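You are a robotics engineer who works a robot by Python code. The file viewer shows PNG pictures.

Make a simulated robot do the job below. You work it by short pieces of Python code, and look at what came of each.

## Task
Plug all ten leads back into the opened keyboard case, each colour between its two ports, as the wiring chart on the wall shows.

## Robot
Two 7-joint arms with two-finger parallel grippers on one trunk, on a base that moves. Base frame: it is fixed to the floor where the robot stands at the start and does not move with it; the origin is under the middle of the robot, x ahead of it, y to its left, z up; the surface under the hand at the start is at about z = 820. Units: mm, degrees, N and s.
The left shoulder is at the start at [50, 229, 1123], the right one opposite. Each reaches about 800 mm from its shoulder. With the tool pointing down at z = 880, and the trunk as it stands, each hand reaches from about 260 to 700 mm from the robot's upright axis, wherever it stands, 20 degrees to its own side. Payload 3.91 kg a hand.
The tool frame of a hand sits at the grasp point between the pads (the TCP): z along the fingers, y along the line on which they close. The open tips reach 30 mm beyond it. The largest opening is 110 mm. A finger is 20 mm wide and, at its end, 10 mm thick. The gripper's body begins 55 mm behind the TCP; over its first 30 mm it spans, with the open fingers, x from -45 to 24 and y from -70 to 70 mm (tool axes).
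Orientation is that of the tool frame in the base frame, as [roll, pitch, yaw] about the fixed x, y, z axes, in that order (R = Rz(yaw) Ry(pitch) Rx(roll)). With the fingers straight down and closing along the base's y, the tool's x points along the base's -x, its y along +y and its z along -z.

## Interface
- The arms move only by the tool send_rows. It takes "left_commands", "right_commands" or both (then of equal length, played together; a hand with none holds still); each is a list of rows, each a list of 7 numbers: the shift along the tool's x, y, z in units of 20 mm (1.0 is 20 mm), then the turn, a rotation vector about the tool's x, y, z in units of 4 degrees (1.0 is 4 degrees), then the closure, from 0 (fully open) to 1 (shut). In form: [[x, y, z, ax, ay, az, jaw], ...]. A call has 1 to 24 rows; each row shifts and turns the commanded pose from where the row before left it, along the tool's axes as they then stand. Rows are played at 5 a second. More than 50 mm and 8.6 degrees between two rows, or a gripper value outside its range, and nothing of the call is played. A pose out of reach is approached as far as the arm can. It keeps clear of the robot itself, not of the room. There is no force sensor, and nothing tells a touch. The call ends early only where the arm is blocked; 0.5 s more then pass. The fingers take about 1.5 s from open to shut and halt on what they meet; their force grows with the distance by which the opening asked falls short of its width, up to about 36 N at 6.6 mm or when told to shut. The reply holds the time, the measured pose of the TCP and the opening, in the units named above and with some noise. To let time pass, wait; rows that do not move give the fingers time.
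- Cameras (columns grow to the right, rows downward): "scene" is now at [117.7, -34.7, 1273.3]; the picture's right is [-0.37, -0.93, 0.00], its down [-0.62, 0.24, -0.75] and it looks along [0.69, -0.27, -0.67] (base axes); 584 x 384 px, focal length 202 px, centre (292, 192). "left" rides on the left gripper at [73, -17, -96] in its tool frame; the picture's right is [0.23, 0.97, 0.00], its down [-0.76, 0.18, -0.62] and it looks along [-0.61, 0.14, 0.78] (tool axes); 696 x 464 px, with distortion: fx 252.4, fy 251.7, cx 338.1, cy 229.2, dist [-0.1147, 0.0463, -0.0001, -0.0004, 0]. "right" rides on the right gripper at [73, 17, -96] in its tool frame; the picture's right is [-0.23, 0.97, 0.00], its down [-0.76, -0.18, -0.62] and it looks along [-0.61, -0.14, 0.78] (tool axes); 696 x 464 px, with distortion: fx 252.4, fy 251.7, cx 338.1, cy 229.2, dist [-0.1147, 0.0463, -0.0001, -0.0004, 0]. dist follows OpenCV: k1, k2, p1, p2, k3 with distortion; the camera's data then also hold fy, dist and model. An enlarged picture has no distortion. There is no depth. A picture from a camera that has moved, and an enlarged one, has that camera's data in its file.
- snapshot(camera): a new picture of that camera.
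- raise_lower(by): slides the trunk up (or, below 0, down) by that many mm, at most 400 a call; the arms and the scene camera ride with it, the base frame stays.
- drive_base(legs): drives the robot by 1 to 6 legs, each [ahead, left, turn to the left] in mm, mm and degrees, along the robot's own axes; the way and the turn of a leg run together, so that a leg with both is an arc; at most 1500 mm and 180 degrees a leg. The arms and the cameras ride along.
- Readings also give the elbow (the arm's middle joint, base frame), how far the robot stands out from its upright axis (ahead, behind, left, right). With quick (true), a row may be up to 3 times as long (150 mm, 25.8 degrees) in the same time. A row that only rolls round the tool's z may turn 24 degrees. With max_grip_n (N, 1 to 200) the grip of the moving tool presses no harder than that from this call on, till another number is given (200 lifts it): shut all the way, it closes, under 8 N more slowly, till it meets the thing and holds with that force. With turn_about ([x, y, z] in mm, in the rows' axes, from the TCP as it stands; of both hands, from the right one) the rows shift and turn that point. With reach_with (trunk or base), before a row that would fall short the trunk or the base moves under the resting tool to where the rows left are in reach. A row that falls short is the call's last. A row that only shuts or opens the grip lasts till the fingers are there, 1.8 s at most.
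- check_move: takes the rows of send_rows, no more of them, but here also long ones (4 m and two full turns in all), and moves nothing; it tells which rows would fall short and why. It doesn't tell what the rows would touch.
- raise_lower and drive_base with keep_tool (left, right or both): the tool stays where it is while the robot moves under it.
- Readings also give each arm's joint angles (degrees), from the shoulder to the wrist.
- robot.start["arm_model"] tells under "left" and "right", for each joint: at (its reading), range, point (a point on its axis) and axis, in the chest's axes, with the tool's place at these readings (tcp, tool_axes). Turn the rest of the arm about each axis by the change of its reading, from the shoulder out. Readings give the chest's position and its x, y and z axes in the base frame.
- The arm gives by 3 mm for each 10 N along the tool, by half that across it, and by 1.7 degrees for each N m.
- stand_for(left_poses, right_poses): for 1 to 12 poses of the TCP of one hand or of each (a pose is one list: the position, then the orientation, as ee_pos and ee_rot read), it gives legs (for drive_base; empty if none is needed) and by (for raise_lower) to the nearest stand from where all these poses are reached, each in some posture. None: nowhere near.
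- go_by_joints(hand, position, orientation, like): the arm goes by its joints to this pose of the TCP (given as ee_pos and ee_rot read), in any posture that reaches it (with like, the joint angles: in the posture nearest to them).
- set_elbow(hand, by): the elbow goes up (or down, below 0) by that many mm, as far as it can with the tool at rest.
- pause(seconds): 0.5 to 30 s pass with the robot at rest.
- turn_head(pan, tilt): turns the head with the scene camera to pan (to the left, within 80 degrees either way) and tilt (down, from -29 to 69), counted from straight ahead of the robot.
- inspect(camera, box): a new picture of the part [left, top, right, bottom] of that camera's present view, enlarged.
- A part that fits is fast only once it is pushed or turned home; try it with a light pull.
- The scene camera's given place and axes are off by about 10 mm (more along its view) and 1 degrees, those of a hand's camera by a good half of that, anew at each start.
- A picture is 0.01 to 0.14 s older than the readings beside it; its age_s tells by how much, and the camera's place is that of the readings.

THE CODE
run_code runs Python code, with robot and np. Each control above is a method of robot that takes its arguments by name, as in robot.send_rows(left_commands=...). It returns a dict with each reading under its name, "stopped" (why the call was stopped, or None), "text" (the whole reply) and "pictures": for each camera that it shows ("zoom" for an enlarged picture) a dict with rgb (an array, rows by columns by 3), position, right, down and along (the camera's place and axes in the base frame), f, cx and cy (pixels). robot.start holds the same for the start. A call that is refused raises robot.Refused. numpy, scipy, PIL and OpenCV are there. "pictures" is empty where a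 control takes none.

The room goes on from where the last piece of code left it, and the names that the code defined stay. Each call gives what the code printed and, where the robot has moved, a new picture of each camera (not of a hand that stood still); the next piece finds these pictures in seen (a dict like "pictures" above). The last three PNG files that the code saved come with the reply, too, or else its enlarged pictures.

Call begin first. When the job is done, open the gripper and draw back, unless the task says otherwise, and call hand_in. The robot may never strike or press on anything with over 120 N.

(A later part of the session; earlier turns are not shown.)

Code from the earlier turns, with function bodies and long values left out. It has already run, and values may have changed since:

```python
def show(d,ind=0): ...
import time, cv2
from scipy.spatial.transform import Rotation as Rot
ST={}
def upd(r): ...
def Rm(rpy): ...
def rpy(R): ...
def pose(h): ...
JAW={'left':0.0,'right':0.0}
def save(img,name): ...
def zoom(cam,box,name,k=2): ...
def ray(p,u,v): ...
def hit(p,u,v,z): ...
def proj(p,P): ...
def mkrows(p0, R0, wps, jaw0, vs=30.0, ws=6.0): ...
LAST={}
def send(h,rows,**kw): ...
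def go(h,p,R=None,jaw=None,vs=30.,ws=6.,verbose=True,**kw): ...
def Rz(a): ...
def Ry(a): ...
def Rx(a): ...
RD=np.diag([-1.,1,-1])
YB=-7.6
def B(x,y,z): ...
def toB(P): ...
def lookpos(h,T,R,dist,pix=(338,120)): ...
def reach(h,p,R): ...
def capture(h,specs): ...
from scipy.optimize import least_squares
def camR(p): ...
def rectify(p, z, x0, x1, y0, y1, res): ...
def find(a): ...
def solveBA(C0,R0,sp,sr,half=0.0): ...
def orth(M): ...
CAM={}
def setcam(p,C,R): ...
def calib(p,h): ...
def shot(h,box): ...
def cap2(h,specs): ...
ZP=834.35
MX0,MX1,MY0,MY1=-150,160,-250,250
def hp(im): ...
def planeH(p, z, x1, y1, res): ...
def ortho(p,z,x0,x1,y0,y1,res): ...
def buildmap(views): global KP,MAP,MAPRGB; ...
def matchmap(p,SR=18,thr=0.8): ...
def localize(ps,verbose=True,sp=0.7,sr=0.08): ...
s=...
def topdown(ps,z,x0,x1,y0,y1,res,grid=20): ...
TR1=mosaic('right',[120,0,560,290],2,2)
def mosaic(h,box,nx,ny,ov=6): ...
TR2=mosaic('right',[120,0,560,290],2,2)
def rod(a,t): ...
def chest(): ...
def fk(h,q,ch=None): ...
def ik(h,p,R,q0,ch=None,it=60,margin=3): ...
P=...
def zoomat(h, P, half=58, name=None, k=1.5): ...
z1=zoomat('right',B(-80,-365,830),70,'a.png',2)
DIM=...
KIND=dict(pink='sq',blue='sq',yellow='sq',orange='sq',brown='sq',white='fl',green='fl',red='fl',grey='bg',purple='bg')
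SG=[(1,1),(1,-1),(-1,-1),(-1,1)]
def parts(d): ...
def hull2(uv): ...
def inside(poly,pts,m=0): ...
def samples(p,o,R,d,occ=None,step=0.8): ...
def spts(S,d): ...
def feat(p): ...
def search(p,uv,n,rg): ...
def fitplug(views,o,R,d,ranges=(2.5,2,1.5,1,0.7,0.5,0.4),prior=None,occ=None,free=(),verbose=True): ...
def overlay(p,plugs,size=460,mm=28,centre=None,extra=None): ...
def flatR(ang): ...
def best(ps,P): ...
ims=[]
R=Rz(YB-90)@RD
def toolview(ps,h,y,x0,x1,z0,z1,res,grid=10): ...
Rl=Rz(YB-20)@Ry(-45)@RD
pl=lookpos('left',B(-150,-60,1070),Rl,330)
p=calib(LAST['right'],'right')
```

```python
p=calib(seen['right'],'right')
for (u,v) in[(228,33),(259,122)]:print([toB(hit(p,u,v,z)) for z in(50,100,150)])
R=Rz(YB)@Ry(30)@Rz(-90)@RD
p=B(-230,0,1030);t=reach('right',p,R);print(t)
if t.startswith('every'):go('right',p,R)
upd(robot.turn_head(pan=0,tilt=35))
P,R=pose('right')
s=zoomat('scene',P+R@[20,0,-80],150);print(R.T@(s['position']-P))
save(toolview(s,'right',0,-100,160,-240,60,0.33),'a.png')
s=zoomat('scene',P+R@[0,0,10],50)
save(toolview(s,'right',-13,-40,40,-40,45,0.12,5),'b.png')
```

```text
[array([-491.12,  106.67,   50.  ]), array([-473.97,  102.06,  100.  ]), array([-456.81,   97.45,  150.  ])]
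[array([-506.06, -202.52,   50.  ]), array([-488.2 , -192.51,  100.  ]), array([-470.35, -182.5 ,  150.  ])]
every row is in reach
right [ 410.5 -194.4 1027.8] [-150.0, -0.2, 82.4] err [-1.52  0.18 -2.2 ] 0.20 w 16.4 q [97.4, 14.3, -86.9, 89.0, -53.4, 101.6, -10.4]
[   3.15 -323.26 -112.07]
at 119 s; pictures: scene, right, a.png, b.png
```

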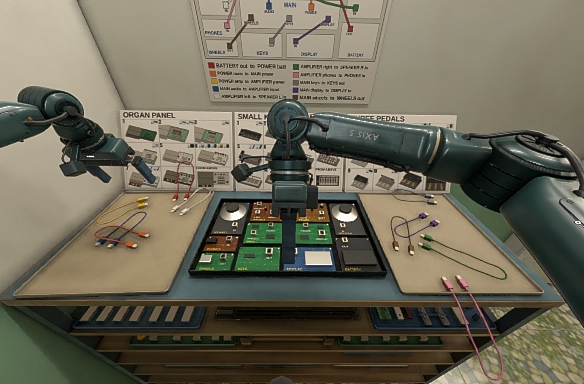

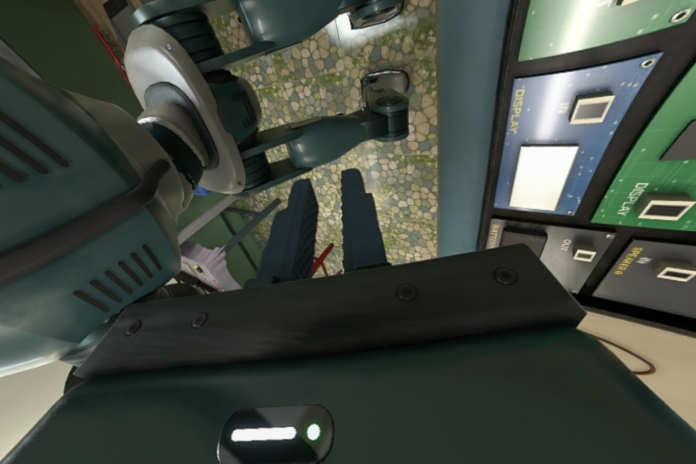

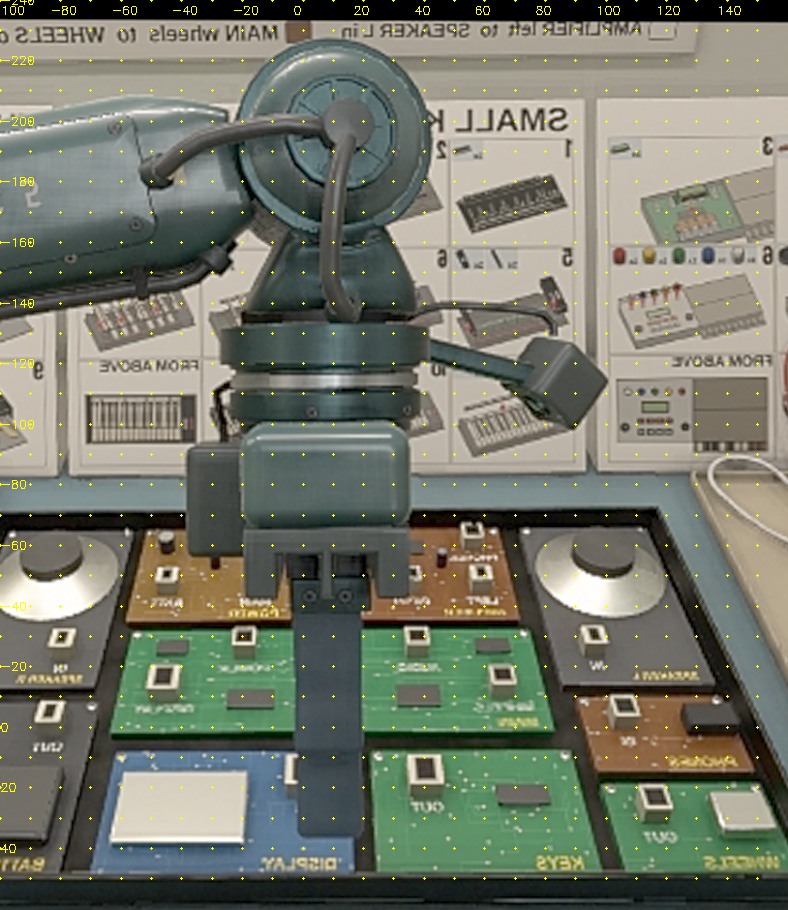

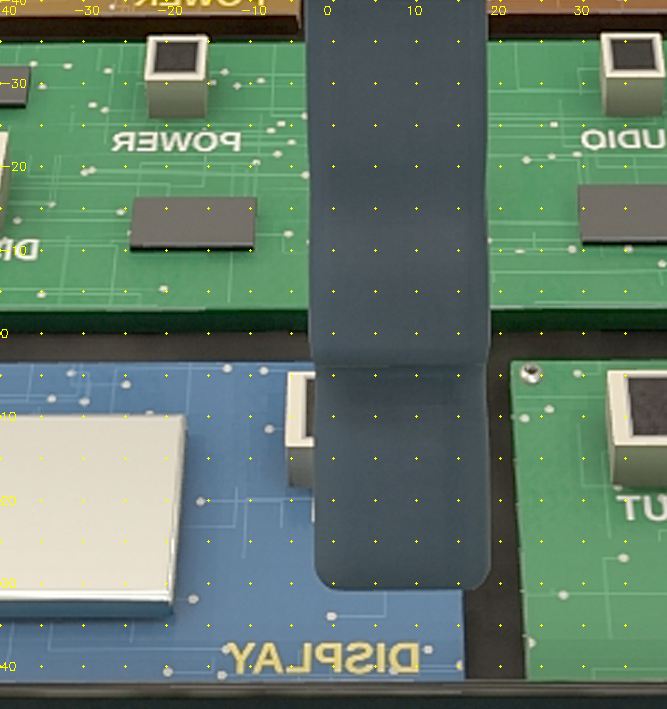

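```python
go('right',B(-180,-330,1030),Rz(YB-90)@RD,jaw=0.7)
upd(robot.turn_head(pan=0,tilt=45))
def sshot(box):
    s=dict(robot.inspect(camera='scene',box=[int(round(b)) for b in box])['pictures']['zoom']);return scal(s)
SC=[np.zeros(3),np.eye(3)]
def scal(s):
    s=dict(s);s['h']='scene';s['given']=(np.array(s['position']),camR(s));C_,R_=s['given'];setcam(s,C_+R_@SC[0],R_@SC[1]);return s
ss=[sshot([190+i*50,160+j*35,190+i*50+98,160+j*35+64]) for i in range(3) for j in range(2)]
im=ortho(ss[2],ZP,-110,110,-120,120,0.4)[0]
ref=MAPRGB[int((MX1-110)/0.4):int((MX1+110)/0.4),int((MY1-120)/0.4):int((MY1+120)/0.4)]
save(np.hstack([im,ref]),'a.png')
upd(robot.turn_head(pan=40,tilt=20))
```

```text
right [ 416.1 -530.2 1031.5] [-179.9, 0.1, 82.3] err [-1.84 -1.91  1.5 ] 0.17 w 33.4 q [100.6, 69.7, -84.3, 110.3, -80.9, 103.5, -47.9]
at 125 s; pictures: scene, right, a.png
```

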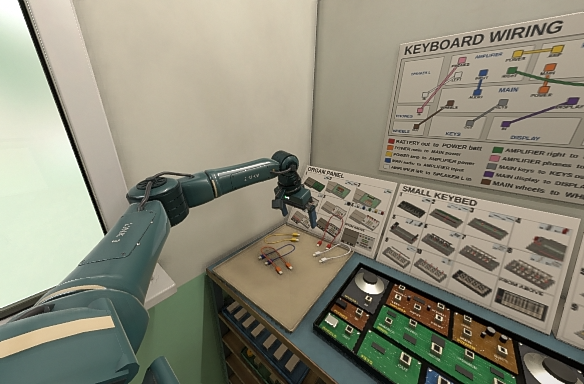

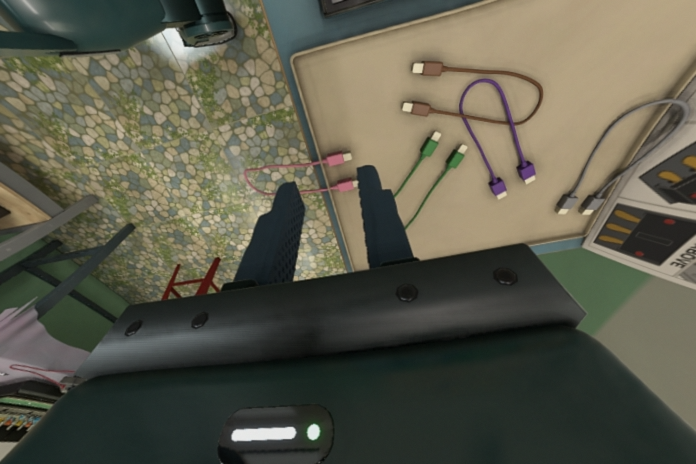

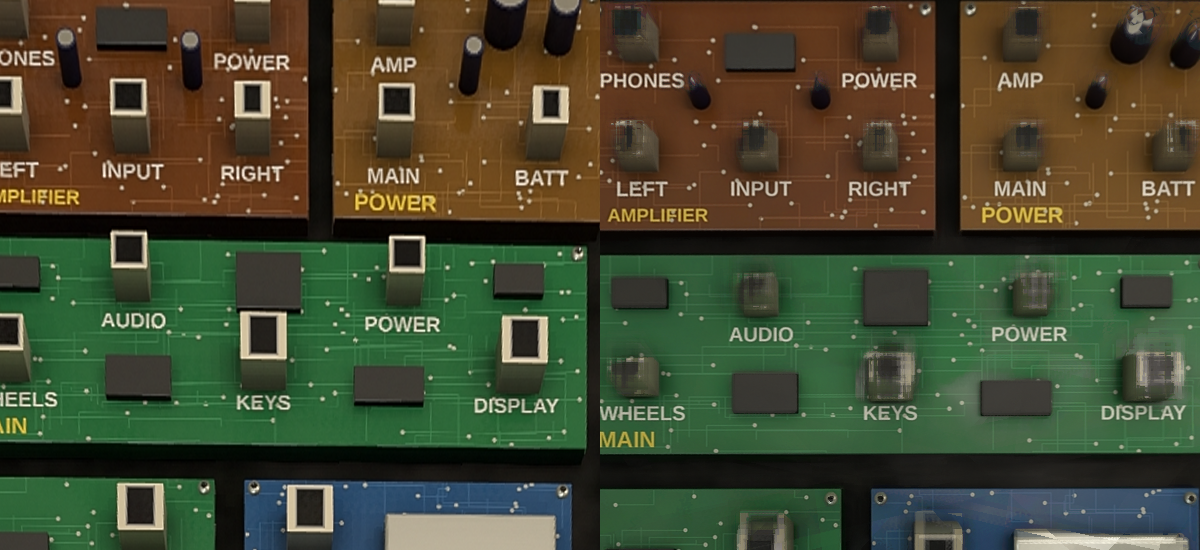

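```python
for s in ss:s['position']=s['position']+Rz(YB)@np.array([-5.,-11,0])
_mm=matchmap
def localize2(ps,SR,**kw):
    global matchmap
    matchmap=lambda p:_mm(p,SR=SR,thr=0.7)
    try:return localize(ps,**kw)
    finally:matchmap=_mm
localize2(ss,30,sp=15,sr=2);localize2(ss,12,sp=15,sr=2)
C_,R_=ss[0]['given'];SC[0]=R_.T@(ss[0]['position']-C_);SC[1]=R_.T@camR(ss[0]);print(SC[0],np.degrees(Rot.from_matrix(SC[1]).as_rotvec()))
sv=scal(seen['scene'])
def tri(obs):
    A=np.zeros((3,3));b=np.zeros(3)
    for p,u,v in obs:
        o,d=ray(p,u,v);M=np.eye(3)-np.outer(d,d);A+=M;b+=M@o
    X=np.linalg.solve(A,b)
    return X,[float(np.linalg.norm(np.cross(X-ray(p,u,v)[0],ray(p,u,v)[1]))) for p,u,v in obs]
print('table corner',toB(hit(sv,207,268,820)),'corner dir',toB(hit(sv,318,20,1500)),toB(hit(sv,310,150,1100)),toB(sv['position']))
upd(robot.turn_head(pan=70,tilt=35));s1=scal(robot.snapshot(camera='scene')['pictures']['scene'])
upd(robot.raise_lower(by=100));s2=scal(robot.snapshot(camera='scene')['pictures']['scene'])
upd(robot.raise_lower(by=-100))
save(cv2.resize(np.hstack([s1['rgb'],s2['rgb']]),None,fx=1.4,fy=1.4,interpolation=cv2.INTER_CUBIC),'a.png')
```

```text
localize n 1260 inl 1099 med 0.063 mm corr [ 9.6   6.78  6.17 -0.81  1.06 -0.07]
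localize n 1278 inl 1147 med 0.059 mm corr [ 0.02  0.02  0.01 -0.    0.   -0.  ]
[ 2.99 -6.94 -1.8 ] [-0.95  0.72 -0.62]
table corner [-221.72  647.27  820.  ] corner dir [ -47.88  353.68 1500.  ] [ 663.72  845.62 1100.  ] [-471.28   68.92 1320.24]
at 130 s; pictures: scene, a.png
```

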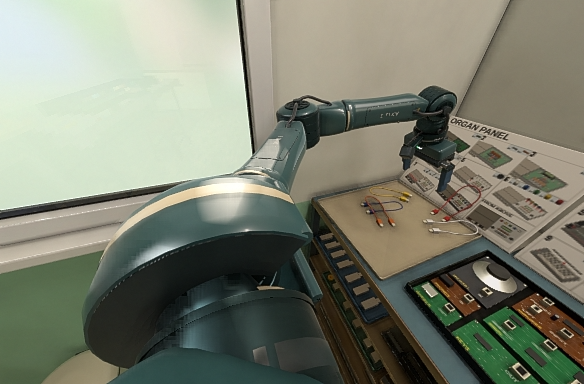

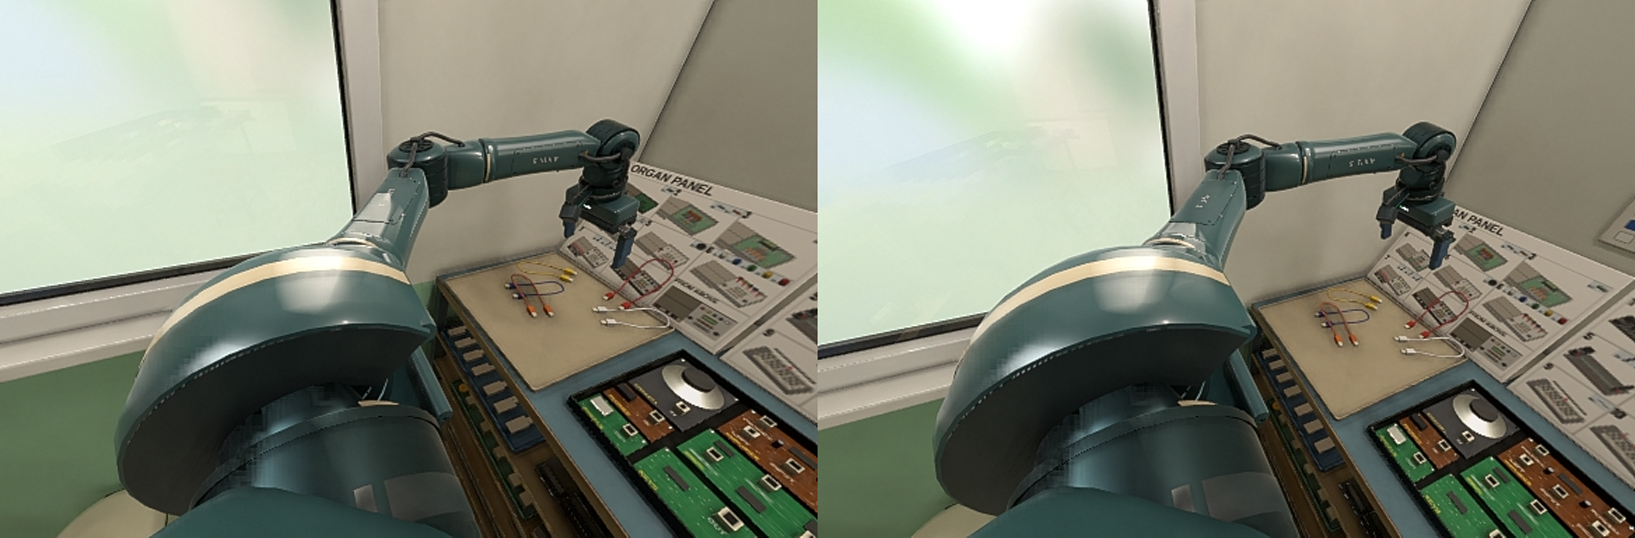

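```python
upd(robot.turn_head(pan=15,tilt=48))
ZF=829.6
def edgescore(p,o,R,d,occ=None,S=None):
    if S is None:S=samples(p,o,R,d,occ,step=1.2)
    uv=proj(p,o+spts(S,d)@R.T);return S,uv
def coarse(p,o,R,d,rots,rng_mm=4,occ=None):
    # search image-plane shift for each candidate rotation
    sc=p['f']/((o-p['position'])@p['along']);f=feat(p);sg=max(0.7,0.25*sc)
    f=cv2.GaussianBlur(f,(0,0),sg);gx=cv2.Sobel(f,-1,1,0)/8*sg*3;gy=cv2.Sobel(f,-1,0,1)/8*sg*3
    st=max(1,0.35*sc);sh=np.arange(-rng_mm*sc,rng_mm*sc+.1,st);DX,DY=[a.ravel() for a in np.meshgrid(sh,sh)]
    bs=None
    for R2 in rots:
        o2=o+(R2-R)@np.array([0,0,5.])
        S=samples(p,o2,R2,d,occ,step=1.2)
        if len(S)<8:continue
        uv=proj(p,o2+spts(S,d)@R2.T)
        mx=(uv[:,0]+DX[:,None]).astype(np.float32);my=(uv[:,1]+DY[:,None]).astype(np.float32)
        a=cv2.remap(gx,mx,my,cv2.INTER_LINEAR);b=cv2.remap(gy,mx,my,cv2.INTER_LINEAR)
        gn=np.linalg.norm(a*S[None,:,4:5]+b*S[None,:,5:6],axis=2);gt=np.linalg.norm(-a*S[None,:,5:6]+b*S[None,:,4:5],axis=2)
        s=np.tanh(np.maximum(gn-gt,0)/0.25).mean(1);i=s.argmax()
        if bs is None or s[i]>bs[0]:bs=(s[i],o2,R2,DX[i],DY[i])
    s,o2,R2,dx,dy=bs;u,v=proj(p,o2)[0]
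    return ray(p,u+dx,v+dy),R2,float(s),o2
def fitflat(p,nm,x,y,ang,z=None,rng_mm=5,da=15,verbose=True):
    d=DIM[KIND[nm]];z=z or ZF-6.5+d['by']/2
    (c,dr),R,s,_=coarse(p,B(x,y,z),flatR(ang),d,[flatR(ang+a) for a in np.arange(-da,da+1,3)],rng_mm)
    o=c+dr*(z-c[2])/dr[2]
    o,R,d,q=fitplug([p],o,R,d,ranges=(1,.7,.5,.4),prior=lambda o,R:[(o[2]-z)/0.1,R[2,0]/0.003,R[2,2]/0.003],verbose=False)
    zb=Rz(-YB)@R[:,2];a=np.degrees(np.arctan2(zb[1],zb[0]))
    if verbose:print(nm,toB(o),'ang %.1f score %.2f inl %.2f'%(a,s,q))
    return o,R,d
ims=[]
for nm,(x,y,a) in dict(brown=(-94,-344,165),green=(-70,-387,57),purple=(23,-480,-66)).items():
    o=B(x,y,829.5);vs=[best(TR1,o),best(TR2,o)]+([z1] if nm!='purple' else [best(TR1,o)]);row=[]
    for v in vs:
        o,R,d=fitflat(v,nm,x,y,a)
        o,R,d,q=fitplug([v],o,R,d,ranges=(.7,.5,.4,.4),free=('bx+by','bl','tx' if nm!='brown' else 'tx+ty','tl'),prior=lambda o2,R,z=o[2]:[(o2[2]-z)/0.1,R[2,0]/0.003,R[2,2]/0.003],verbose=False)
        print({k:round(float(v),2) for k,v in d.items()},q)
        row.append(overlay(v,[(o,R,d)],400,22))
    ims.append(np.hstack(row))
save(np.vstack(ims),'a.png')
```

```text
brown [ -95.01 -343.32  829.6 ] ang 160.6 score 0.57 inl 0.83
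{'bx': 12.63, 'by': 12.63, 'bl': 19.89, 'tx': 8.74, 'ty': 8.74, 'tl': 9.91, 'ch': 1.2, 'cl': 2.0, 'bv': 1.0} 0.913025612684284
brown [ -95.23 -344.52  829.6 ] ang 161.9 score 0.63 inl 0.57
{'bx': 12.49, 'by': 12.49, 'bl': 20.14, 'tx': 8.74, 'ty': 8.74, 'tl': 11.44, 'ch': 1.2, 'cl': 2.0, 'bv': 1.0} 0.8930793299359019
brown [ -95.14 -344.25  829.59] ang 160.6 score 0.66 inl 0.83
{'bx': 12.55, 'by': 12.55, 'bl': 19.96, 'tx': 8.86, 'ty': 8.86, 'tl': 10.58, 'ch': 1.2, 'cl': 2.0, 'bv': 1.0} 0.9633744359016418
green [ -71.06 -386.32  829.6 ] ang 56.0 score 0.65 inl 0.57
{'bx': 12.58, 'by': 12.58, 'bl': 19.73, 'tx': 8.38, 'ty': 5.5, 'tl': 10.24, 'ch': 1.2, 'cl': 2.0, 'bv': 1.0} 0.9263779229690778
green [ -71.41 -387.75  829.6 ] ang 56.1 score 0.72 inl 0.29
{'bx': 12.39, 'by': 12.39, 'bl': 19.45, 'tx': 9.01, 'ty': 5.5, 'tl': 10.29, 'ch': 1.2, 'cl': 2.0, 'bv': 1.0} 0.9603636669542691
green [ -70.76 -387.66  829.59] ang 53.9 score 0.71 inl 0.55
{'bx': 12.56, 'by': 12.56, 'bl': 19.58, 'tx': 8.59, 'ty': 5.5, 'tl': 10.21, 'ch': 1.2, 'cl': 2.0, 'bv': 1.0} 0.8786031603813171
purple [  20.43 -479.54  831.6 ] ang -63.4 score 0.59 inl 0.53
{'bx': 15.5, 'by': 15.5, 'bl': 18.23, 'tx': 12.6, 'ty': 9.5, 'tl': 11.05, 'ch': 1.2, 'cl': 2.0, 'bv': 1.0} 0.7740274927899817
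purple [  19.08 -481.32  831.6 ] ang -61.8 score 0.60 inl 0.29
{'bx': 14.76, 'by': 14.76, 'bl': 18.56, 'tx': 13.13, 'ty': 9.5, 'tl': 11.12, 'ch': 1.2, 'cl': 2.0, 'bv': 1.0} 0.6930546382276684
purple [  20.43 -479.54  831.6 ] ang -63.4 score 0.59 inl 0.53
{'bx': 15.5, 'by': 15.5, 'bl': 18.23, 'tx': 12.6, 'ty': 9.5, 'tl': 11.05, 'ch': 1.2, 'cl': 2.0, 'bv': 1.0} 0.7740274927899817
at 131 s; pictures: scene, a.png
```

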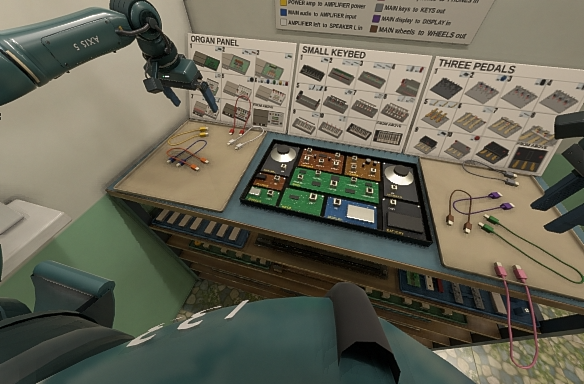

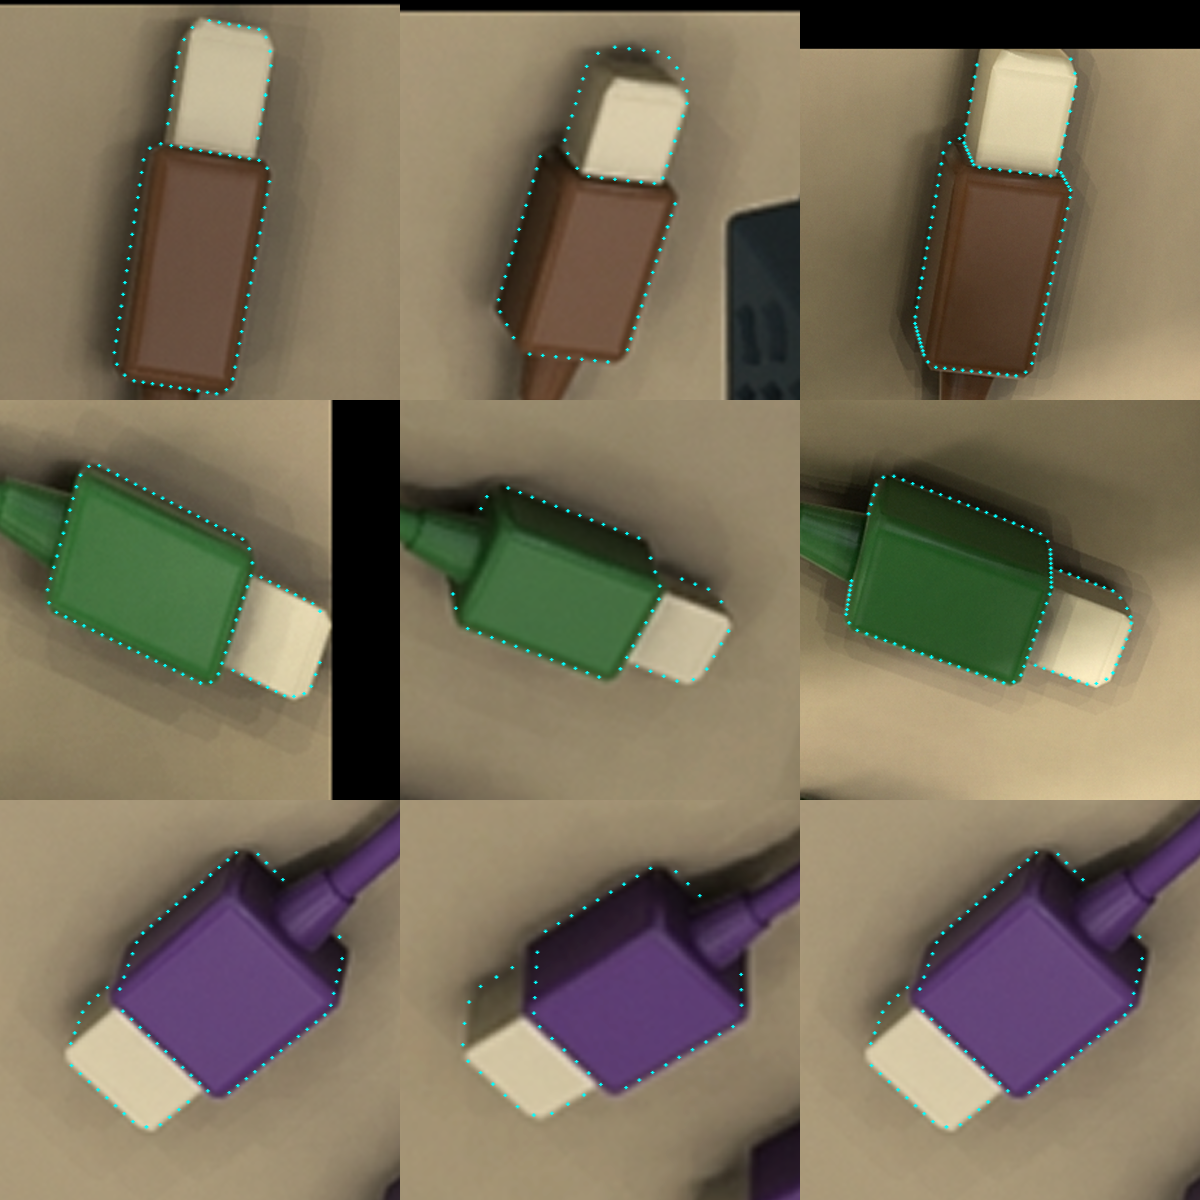

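```python
DIM={'sq':dict(bx=12.6,by=12.6,bl=20.,tx=8.8,ty=8.8,tl=10.5,ch=1.2,cl=1.8,bv=0.9),
     'fl':dict(bx=12.6,by=12.6,bl=20.,tx=8.8,ty=4.8,tl=10.5,ch=1.2,cl=1.8,bv=0.9),
     'bg':dict(bx=16.6,by=12.6,bl=20.,tx=12.8,ty=8.8,tl=10.5,ch=1.2,cl=1.8,bv=0.9)}
UP=np.array([0,0,1.])
def grasp_pose(o,a,u,th,low=-5.0,front=-1.8,flip=False):
    u=u-a*(u@a);u=u/np.linalg.norm(u);c,s=np.cos(np.radians(th)),np.sin(np.radians(th))
    z=c*a-s*u;x=s*a+c*u
    if flip:x=-x
    R=np.c_[x,np.cross(z,x),z]
    sM=front-(7.5*abs(s)+2.5)+2.5*c;uM=low+(7.5*abs(c)+2.5)-2.5*s
    return o+a*sM+u*uM-30*z,R
def wj(w):return float(np.clip(1-w/110,0,1))
def sim(h,wps,q0=None,p0R0=None):
    # follow a path offline; returns joint angles at the way points and the worst miss
    q=np.array(q0 if q0 is not None else ST[h+'_joint angles'],float);p,R=p0R0 if p0R0 else pose(h);out=[]
    for p1,R1 in wps:
        rv=Rot.from_matrix(R.T@R1).as_rotvec();n=max(1,int(np.linalg.norm(p1-p)/40),int(np.degrees(np.linalg.norm(rv))/10));worst=0
        for i in range(1,n+1):
            q,e=ik(h,p+(p1-p)*i/n,R@Rot.from_rotvec(rv*i/n).as_matrix(),q);worst=max(worst,e)
        p,R=p1,R1;out.append((q.round(0),round(worst,1),toB(fk(h,q)[2][3]).round(0)))
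    return out
o=B(-42,422,ZF);Rp=flatR(-105)
pg,Rg=grasp_pose(o,Rp[:,2],UP,45)
pre=pg-Rg[:,2]*25+UP*35
print(toB(pre),sim('left',[(pre,Rg),(pg,Rg)]));t=reach('left',pre,Rg);print(t)
```

```text
[-29.91 467.13 904.53] [(array([  86.,   38., -135.,   10.,  -12.,  105., -133.]), np.float64(36.3), array([-284.,  409., 1094.])), (array([  73.,   37.,  -58.,   10.,  -81.,  105., -130.]), np.float64(32.9), array([-286.,  403., 1060.]))]
left hand would fall short: row 6, 7, 8, 9 (row 6: joint 4 at its end (1 is at the shoulder); short by 7.0 mm and 5.0 degrees; no clear posture reaches the last pose from here; it does with the base 71.0 mm ahead and 71.0 to the left; it does with the tool turned by [14.0, -22.0, 15.0] degrees about the base axes; with reach_with the robot looks for a place from which the rows are in reach)
at 131 s; pictures: scene
```

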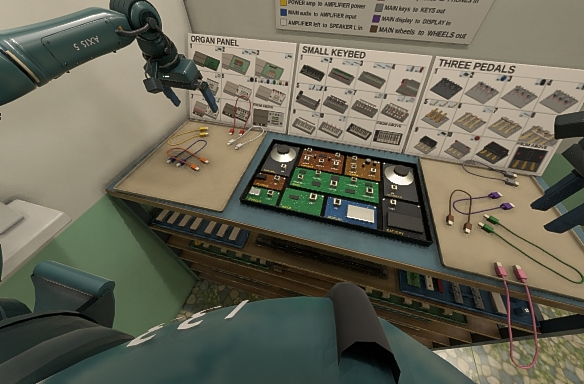

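```python
go('right',B(-300,-260,1030),Rz(YB-90)@RD)
s=shot('right',[130,0,560,286])
save(topdown(s,100,-750,-150,-400,300,1.0,50),'a.png');print(ST['stands out'],toB(np.r_[ST['robot x, y, heading'][:2],0]))
```

```text
right [ 306.7 -442.7 1029. ] [179.6, 0.0, 82.3] err [-1.55  0.34 -1.  ] 0.41 w 33.4 q [104.0, 74.4, -81.3, 138.8, -71.0, 101.4, -23.2]
[606.0, 295.0, 542.0, 583.0] [-584.17    4.08    0.  ]
at 133 s; pictures: scene, right, a.png
```

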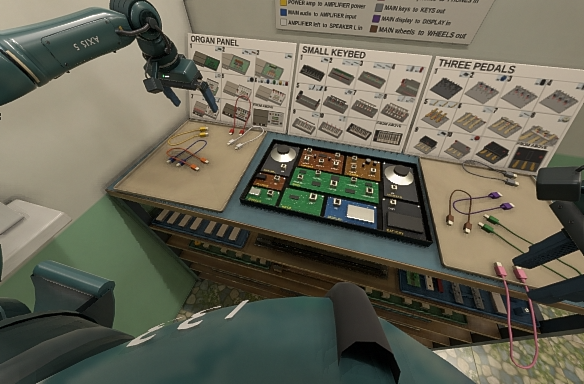

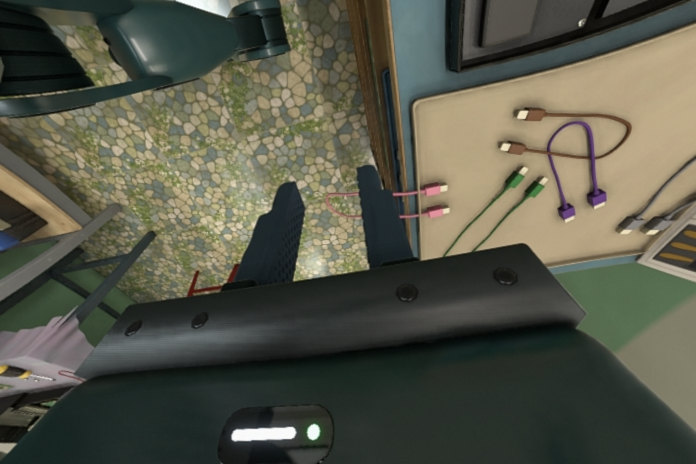

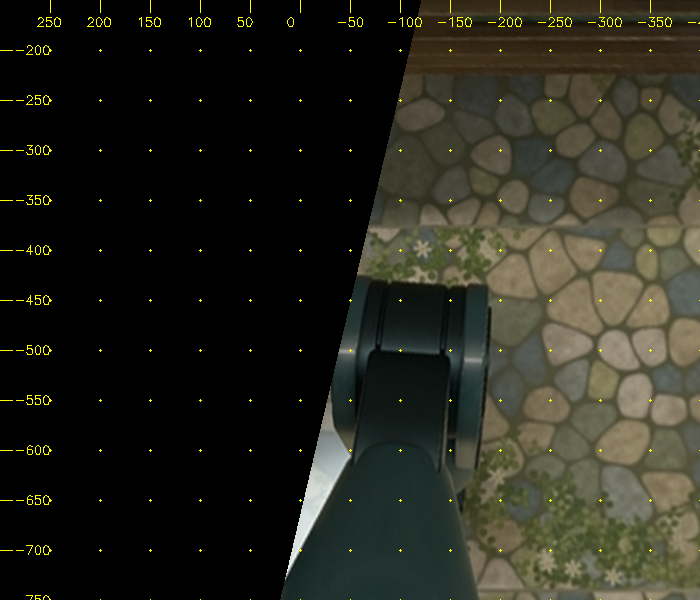

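```python
go('left',B(-150,400,1030),Rz(YB-60)@RD)
go('right',B(-200,-330,1030),Rz(YB-40)@RD)
r=upd(robot.drive_base(legs=[[90,0,0]]));print(r['stopped'],toB(np.r_[ST['robot x, y, heading'][:2],0]),ST['robot x, y, heading'])
print(sim('left',[(pre+UP*60,Rg),(pre,Rg),(pg,Rg)]));t=reach('left',pre,Rg);print(t)
```

```text
left [ 673.1  199.6 1020. ] [178.6, 17.5, 163.3] err [128.88   8.28 -10.  ] 53.85 w 109.9 q [101.8, 61.1, -93.7, 77.2, -89.5, 80.6, -172.6]
right [ 398.2 -525.6 1030.5] [179.7, -0.1, 132.7] err [0.09 0.05 0.5 ] 0.44 w 33.4 q [97.4, 72.5, -80.8, 114.8, -80.7, 103.5, -96.6]
stopped in leg 1: the robot was blocked (the scanner: something stands in the base's way); the commanded pose is now the measured one [-528.07    4.8     0.  ] [117.2, -150.4, -7.5]
[(array([  92.,   49., -110.,   25.,  -37.,  112., -125.]), 0, array([-258.,  453., 1128.])), (array([  83.,   44., -109.,   16.,  -36.,  110., -132.]), 0, array([-243.,  434., 1092.])), (array([  78.,   46., -108.,   22.,  -34.,  103., -132.]), 0, array([-251.,  439., 1072.]))]
every row is in reach
at 140 s; pictures: scene, right, left
```

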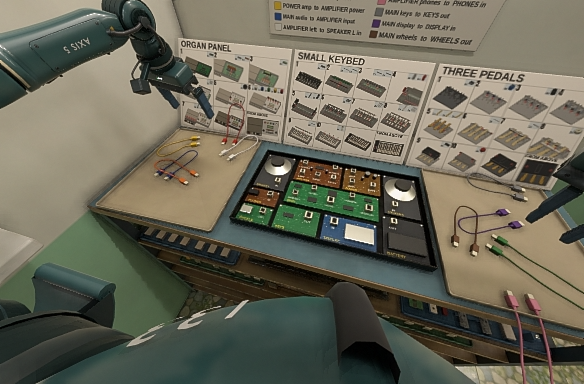

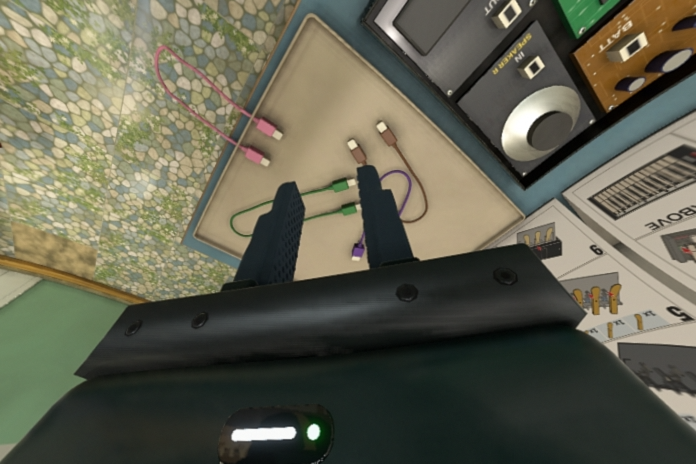

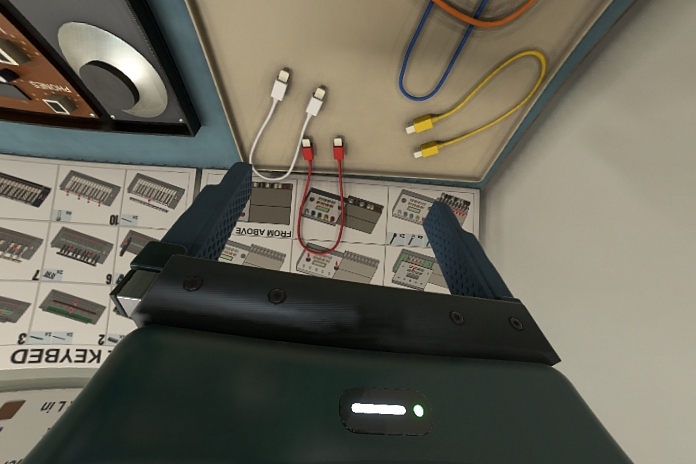

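```python
class Short(Exception):pass
def path(h,wps,vs=30.,ws=6.,verbose=True,check=True,tol=(7,3),**kw):
    wps=[tuple(w)+(None,)*(3-len(w)) if len(w)<3 else tuple(w) for w in wps]
    p0,R0=pose(h);rows=mkrows(p0,R0,wps,JAW[h],vs,ws)
    if check:
        k=1
        while True:
            cr=mkrows(p0,R0,[w[:3] for w in wps],JAW[h],vs*k,ws*k)
            if len(cr)<=24:break
            k*=1.3
        t=robot.check_move(**{h+'_commands':cr})['text']
        if not t.startswith('every'):raise Short(t)
    r=send(h,rows,**kw);p1,R1=pose(h);e=p1-np.array(wps[-1][0]);ea=np.degrees(Rot.from_matrix(wps[-1][1].T@R1).magnitude())
    if verbose:print(h,toB(p1),'err %.1f %.1f'%(np.linalg.norm(e),ea),'w',ST[h+'_grip_width'],'q',np.round(ST[h+'_joint angles']).astype(int))
    if r['stopped'] or np.linalg.norm(e)>tol[0] or ea>tol[1]:raise Short(r['text'][:600])
    return r
def go(h,p,R=None,jaw=None,**kw):
    return path(h,[(np.array(p,float),pose(h)[1] if R is None else R,jaw)],**kw)
P,R=pose('left')
wps=[(B(-120,380,1020),R),(pre+UP*60,Rg),(pre,Rg)]
print(sim('left',wps))
path('left',[(w[0],w[1],wj(30)) for w in wps])
upd(robot.pause(seconds=0.5))
s=zoomat('left',o,90)
o,Rp,d=fitflat(s,'orange',-42,422,-105,rng_mm=10)
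save(overlay(s,[(o,Rp,d)],700,45),'a.png')
```

```text
[(array([ 103.,   85.,  -89.,  119.,  -91.,   86., -154.]), 0, array([-428.,  537., 1139.])), (array([  92.,   49., -111.,   25.,  -37.,  112., -125.]), 0, array([-257.,  453., 1128.])), (array([  83.,   44., -110.,   16.,  -35.,  110., -132.]), 0, array([-243.,  434., 1092.]))]
left [-28.82 465.48 904.9 ] err 2.0 0.2 w 30.0 q [  80   44  -89   16  -53  112 -130]
orange [-44.48 422.6  829.39] ang -107.3 score 0.87 inl 0.98
at 146 s; pictures: scene, left, a.png
```

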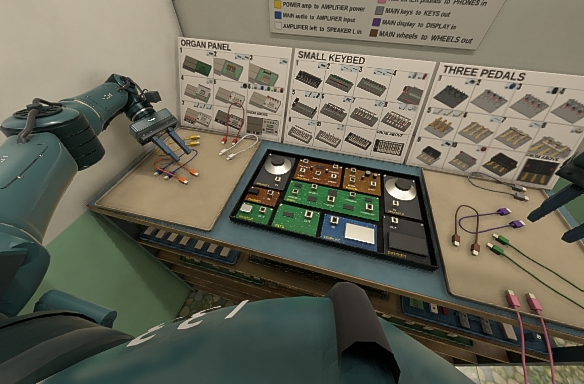

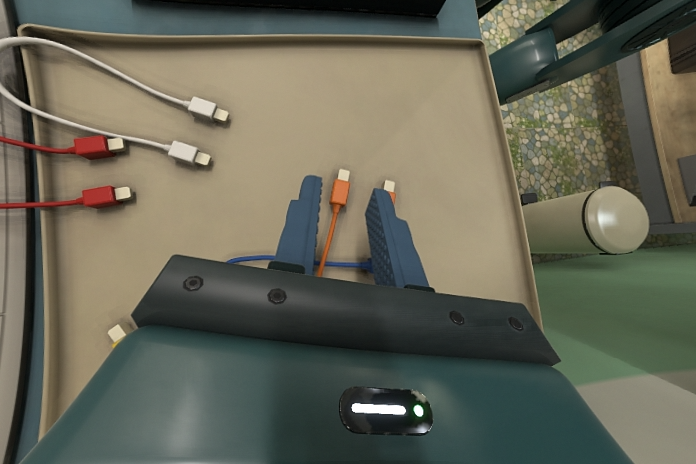

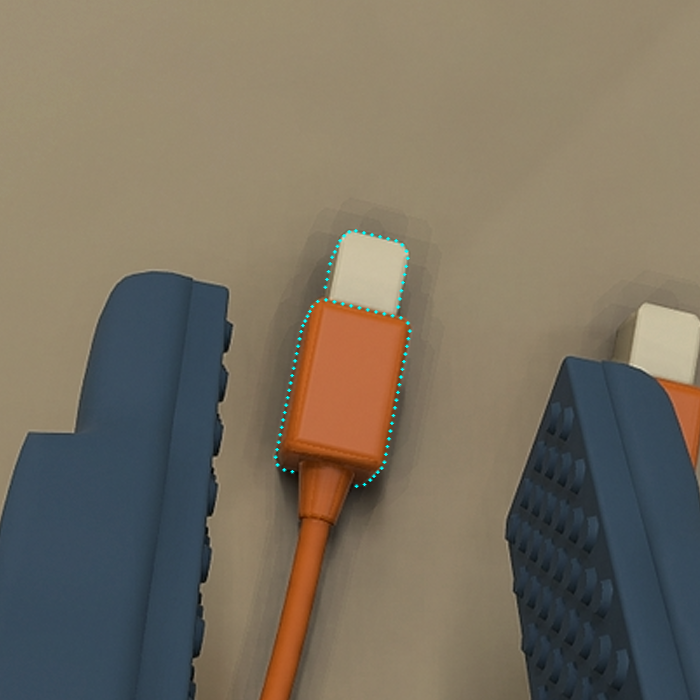

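```python
EST={}
def tcp_of(s):
    c,Rc_=CAM[s['h']];R=camR(s)@Rc_.T;return s['position']-R@c,R
def path(h,wps,vs=30.,ws=6.,verbose=True,check=True,tol=(7,3),start=None,**kw):
    wps=[tuple(w)+(None,)*(3-len(w)) if len(w)<3 else tuple(w) for w in wps]
    p0,R0=start if start is not None else pose(h);rows=mkrows(p0,R0,wps,JAW[h],vs,ws)
    if check:
        k=1
        while True:
            cr=mkrows(p0,R0,[w[:3] for w in wps],JAW[h],vs*k,ws*k)
            if len(cr)<=24:break
            k*=1.3
        t=robot.check_move(**{h+'_commands':cr})['text']
        if not t.startswith('every'):raise Short(t)
    r=send(h,rows,**kw);p1,R1=pose(h);e=p1-np.array(wps[-1][0]);ea=np.degrees(Rot.from_matrix(wps[-1][1].T@R1).magnitude())
    EST[h]=(np.array(wps[-1][0],float),wps[-1][1])
    if verbose:print(h,toB(p1),'err',e@Rz(YB),'%.1f'%ea,'w',ST[h+'_grip_width'],'q',np.round(ST[h+'_joint angles']).astype(int))
    if r['stopped'] or np.linalg.norm(e)>tol[0] or ea>tol[1]:
        EST[h]=(p1,R1);raise Short(r['text'][:600])
    return r
def grip(h,jaw,n=2,**kw):
    r=send(h,[[0,0,0,0,0,0,float(jaw)]]*n,**kw);print(h,'width',ST[h+'_grip_width']);return r
def plug_in_tool(o,R,T):
    return T[1].T@(o-T[0]),T[1].T@R
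def fingers(T,w):
    out=[]
    for sg in(1,-1):
        out.append(T[0]+np.array([[-10,sg*w/2,0],[10,sg*w/2,0],[10,sg*w/2,30],[-10,sg*w/2,30]])@T[1].T)
    return out
save(overlay(s,[(o,Rp,d)],700,60,extra=fingers(tcp_of(s),30)),'b.png')
pg,Rg=grasp_pose(o,Rp[:,2],UP,45)
path('left',[(pg+UP*15,Rg,wj(24)),(pg,Rg,None,3)],vs=15,start=tcp_of(s))
s1=zoomat('left',o,60)
grip('left',1.0)
s2=zoomat('left',o,60)
save(np.hstack([overlay(s1,[(o,Rp,d)],600,30,extra=fingers(tcp_of(s1),24)),overlay(s2,[(o,Rp,d)],600,30,extra=fingers(tcp_of(s2),12.6))]),'a.png')
```

```text
left [-36.86 450.18 852.4 ] err [-1.01 -0.16  0.76] 0.2 w 23.9 q [  73   46  -88   22  -52  106 -131]
left width 11.5
at 149 s; pictures: scene, left, b.png, a.png
```

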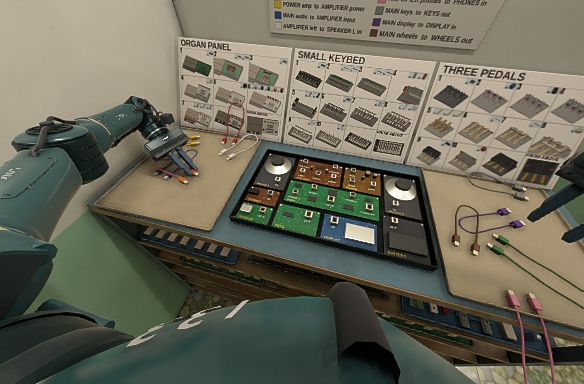

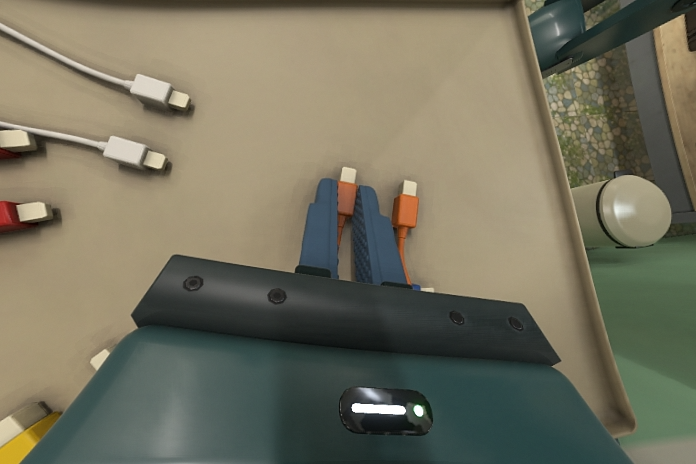

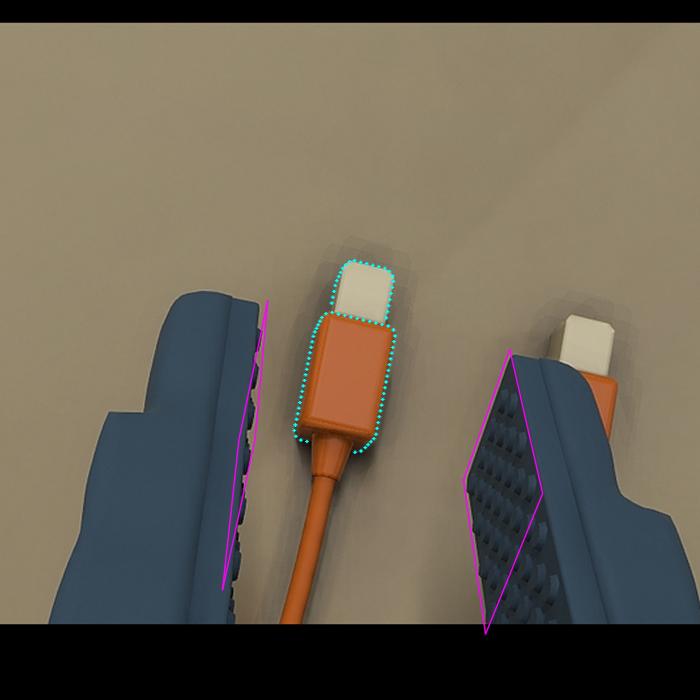

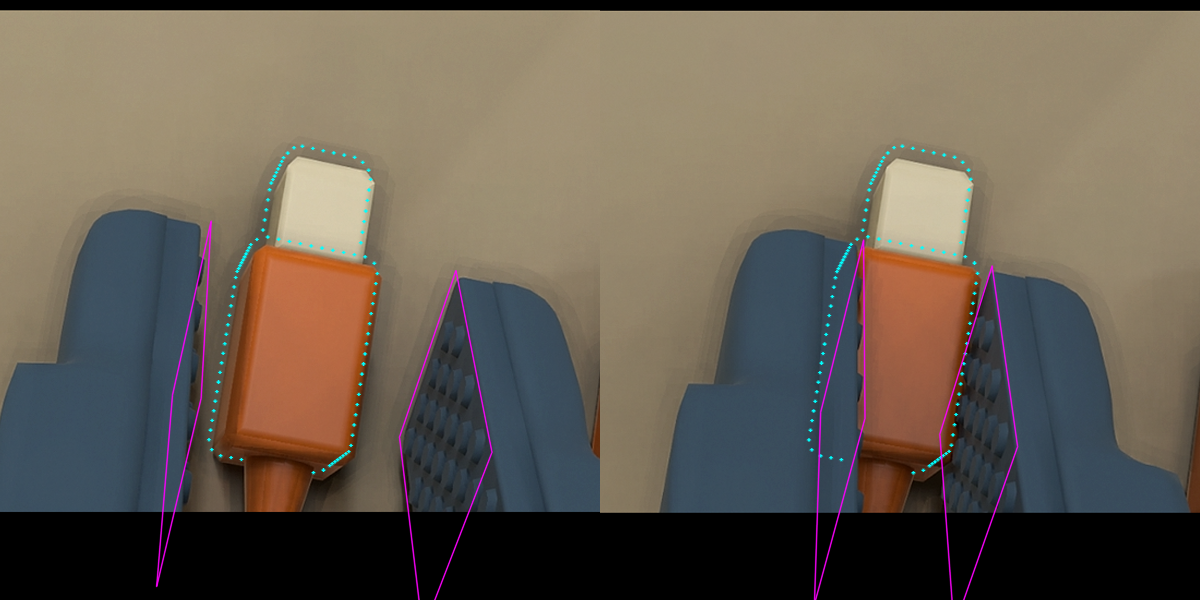

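```python
upd(robot.turn_head(pan=40,tilt=40))
P,R=EST['left']
path('left',[(P+UP*50,R)],vs=12,start=EST['left'])
a=zoomat('scene',P+UP*20,70)
path('left',[(P+UP*130+Rz(YB)@[-30,-70,0],R)],vs=15,start=EST['left'])
upd(robot.pause(seconds=1))
b=zoomat('scene',pose('left')[0]-UP*50,80)
save(np.vstack([cv2.resize(x['rgb'],None,fx=1.5,fy=1.5) for x in(a,b)]),'a.png')
```

```text
left [-36.64 449.3  902.2 ] err [-0.79 -1.04  0.56] 0.2 w 11.5 q [  78   51  -87   32  -52  108 -124]
left [-67.38 378.72 982.6 ] err [-1.53 -1.62  0.96] 0.3 w 11.5 q [ 84  65 -82  69 -49 100 -99]
at 154 s; pictures: scene, left, a.png
```

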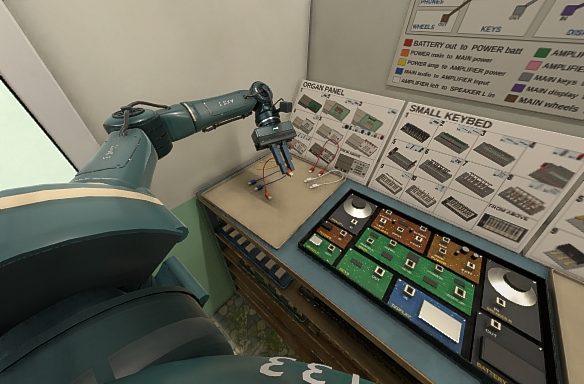

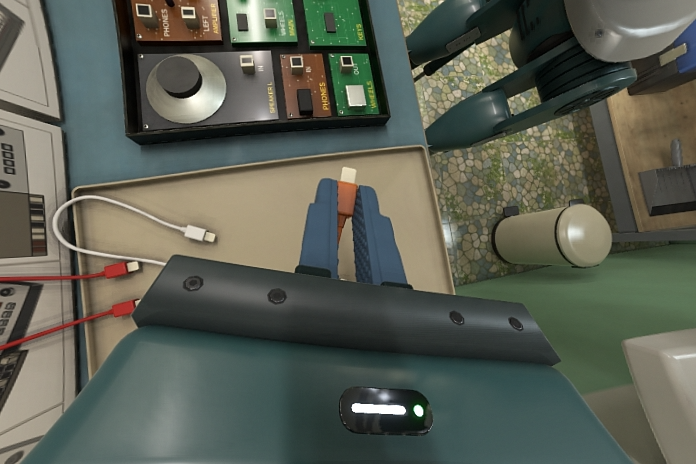

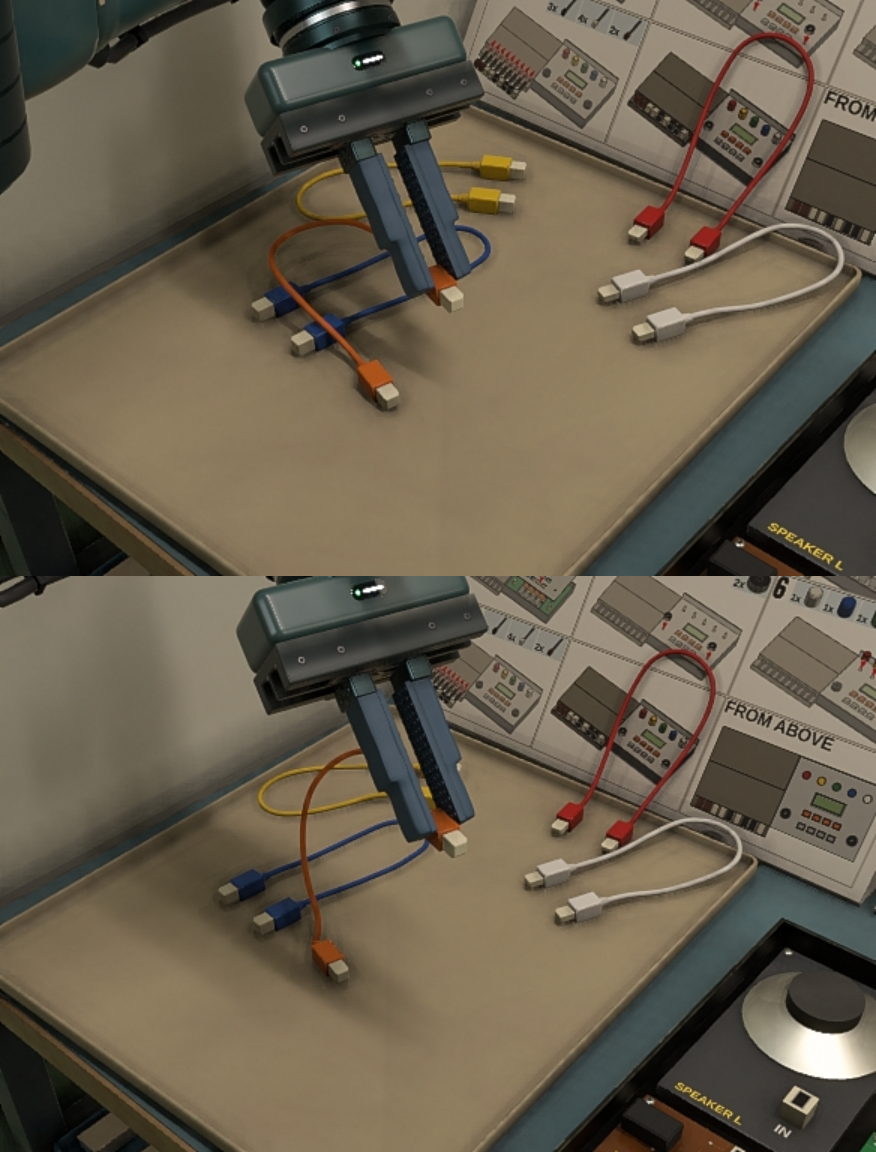

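```python
P,R=EST['left']
RI=Rz(YB)@Ry(-45)@RD
wps=[(P+UP*90,R),(B(-90,340,1070),RI)]
print(sim('left',wps))
path('left',wps,vs=20,ws=5,start=EST['left'])
upd(robot.pause(seconds=2))
b=zoomat('scene',pose('left')[0]-UP*50,110,'a.png',2)
```

```text
[(array([ 94.,  63., -79.,  66., -48., 110., -91.]), 0, array([-319.,  499., 1138.])), (array([  97.,   87.,  -79.,  132., -110.,   72., -132.]), 0, array([-438.,  539., 1133.]))]
left [ -87.1   338.25 1071.2 ] err [ 2.9  -1.75  1.2 ] 0.1 w 11.5 q [  98   86  -79  132 -110   72 -131]
at 163 s; pictures: scene, left, a.png
```

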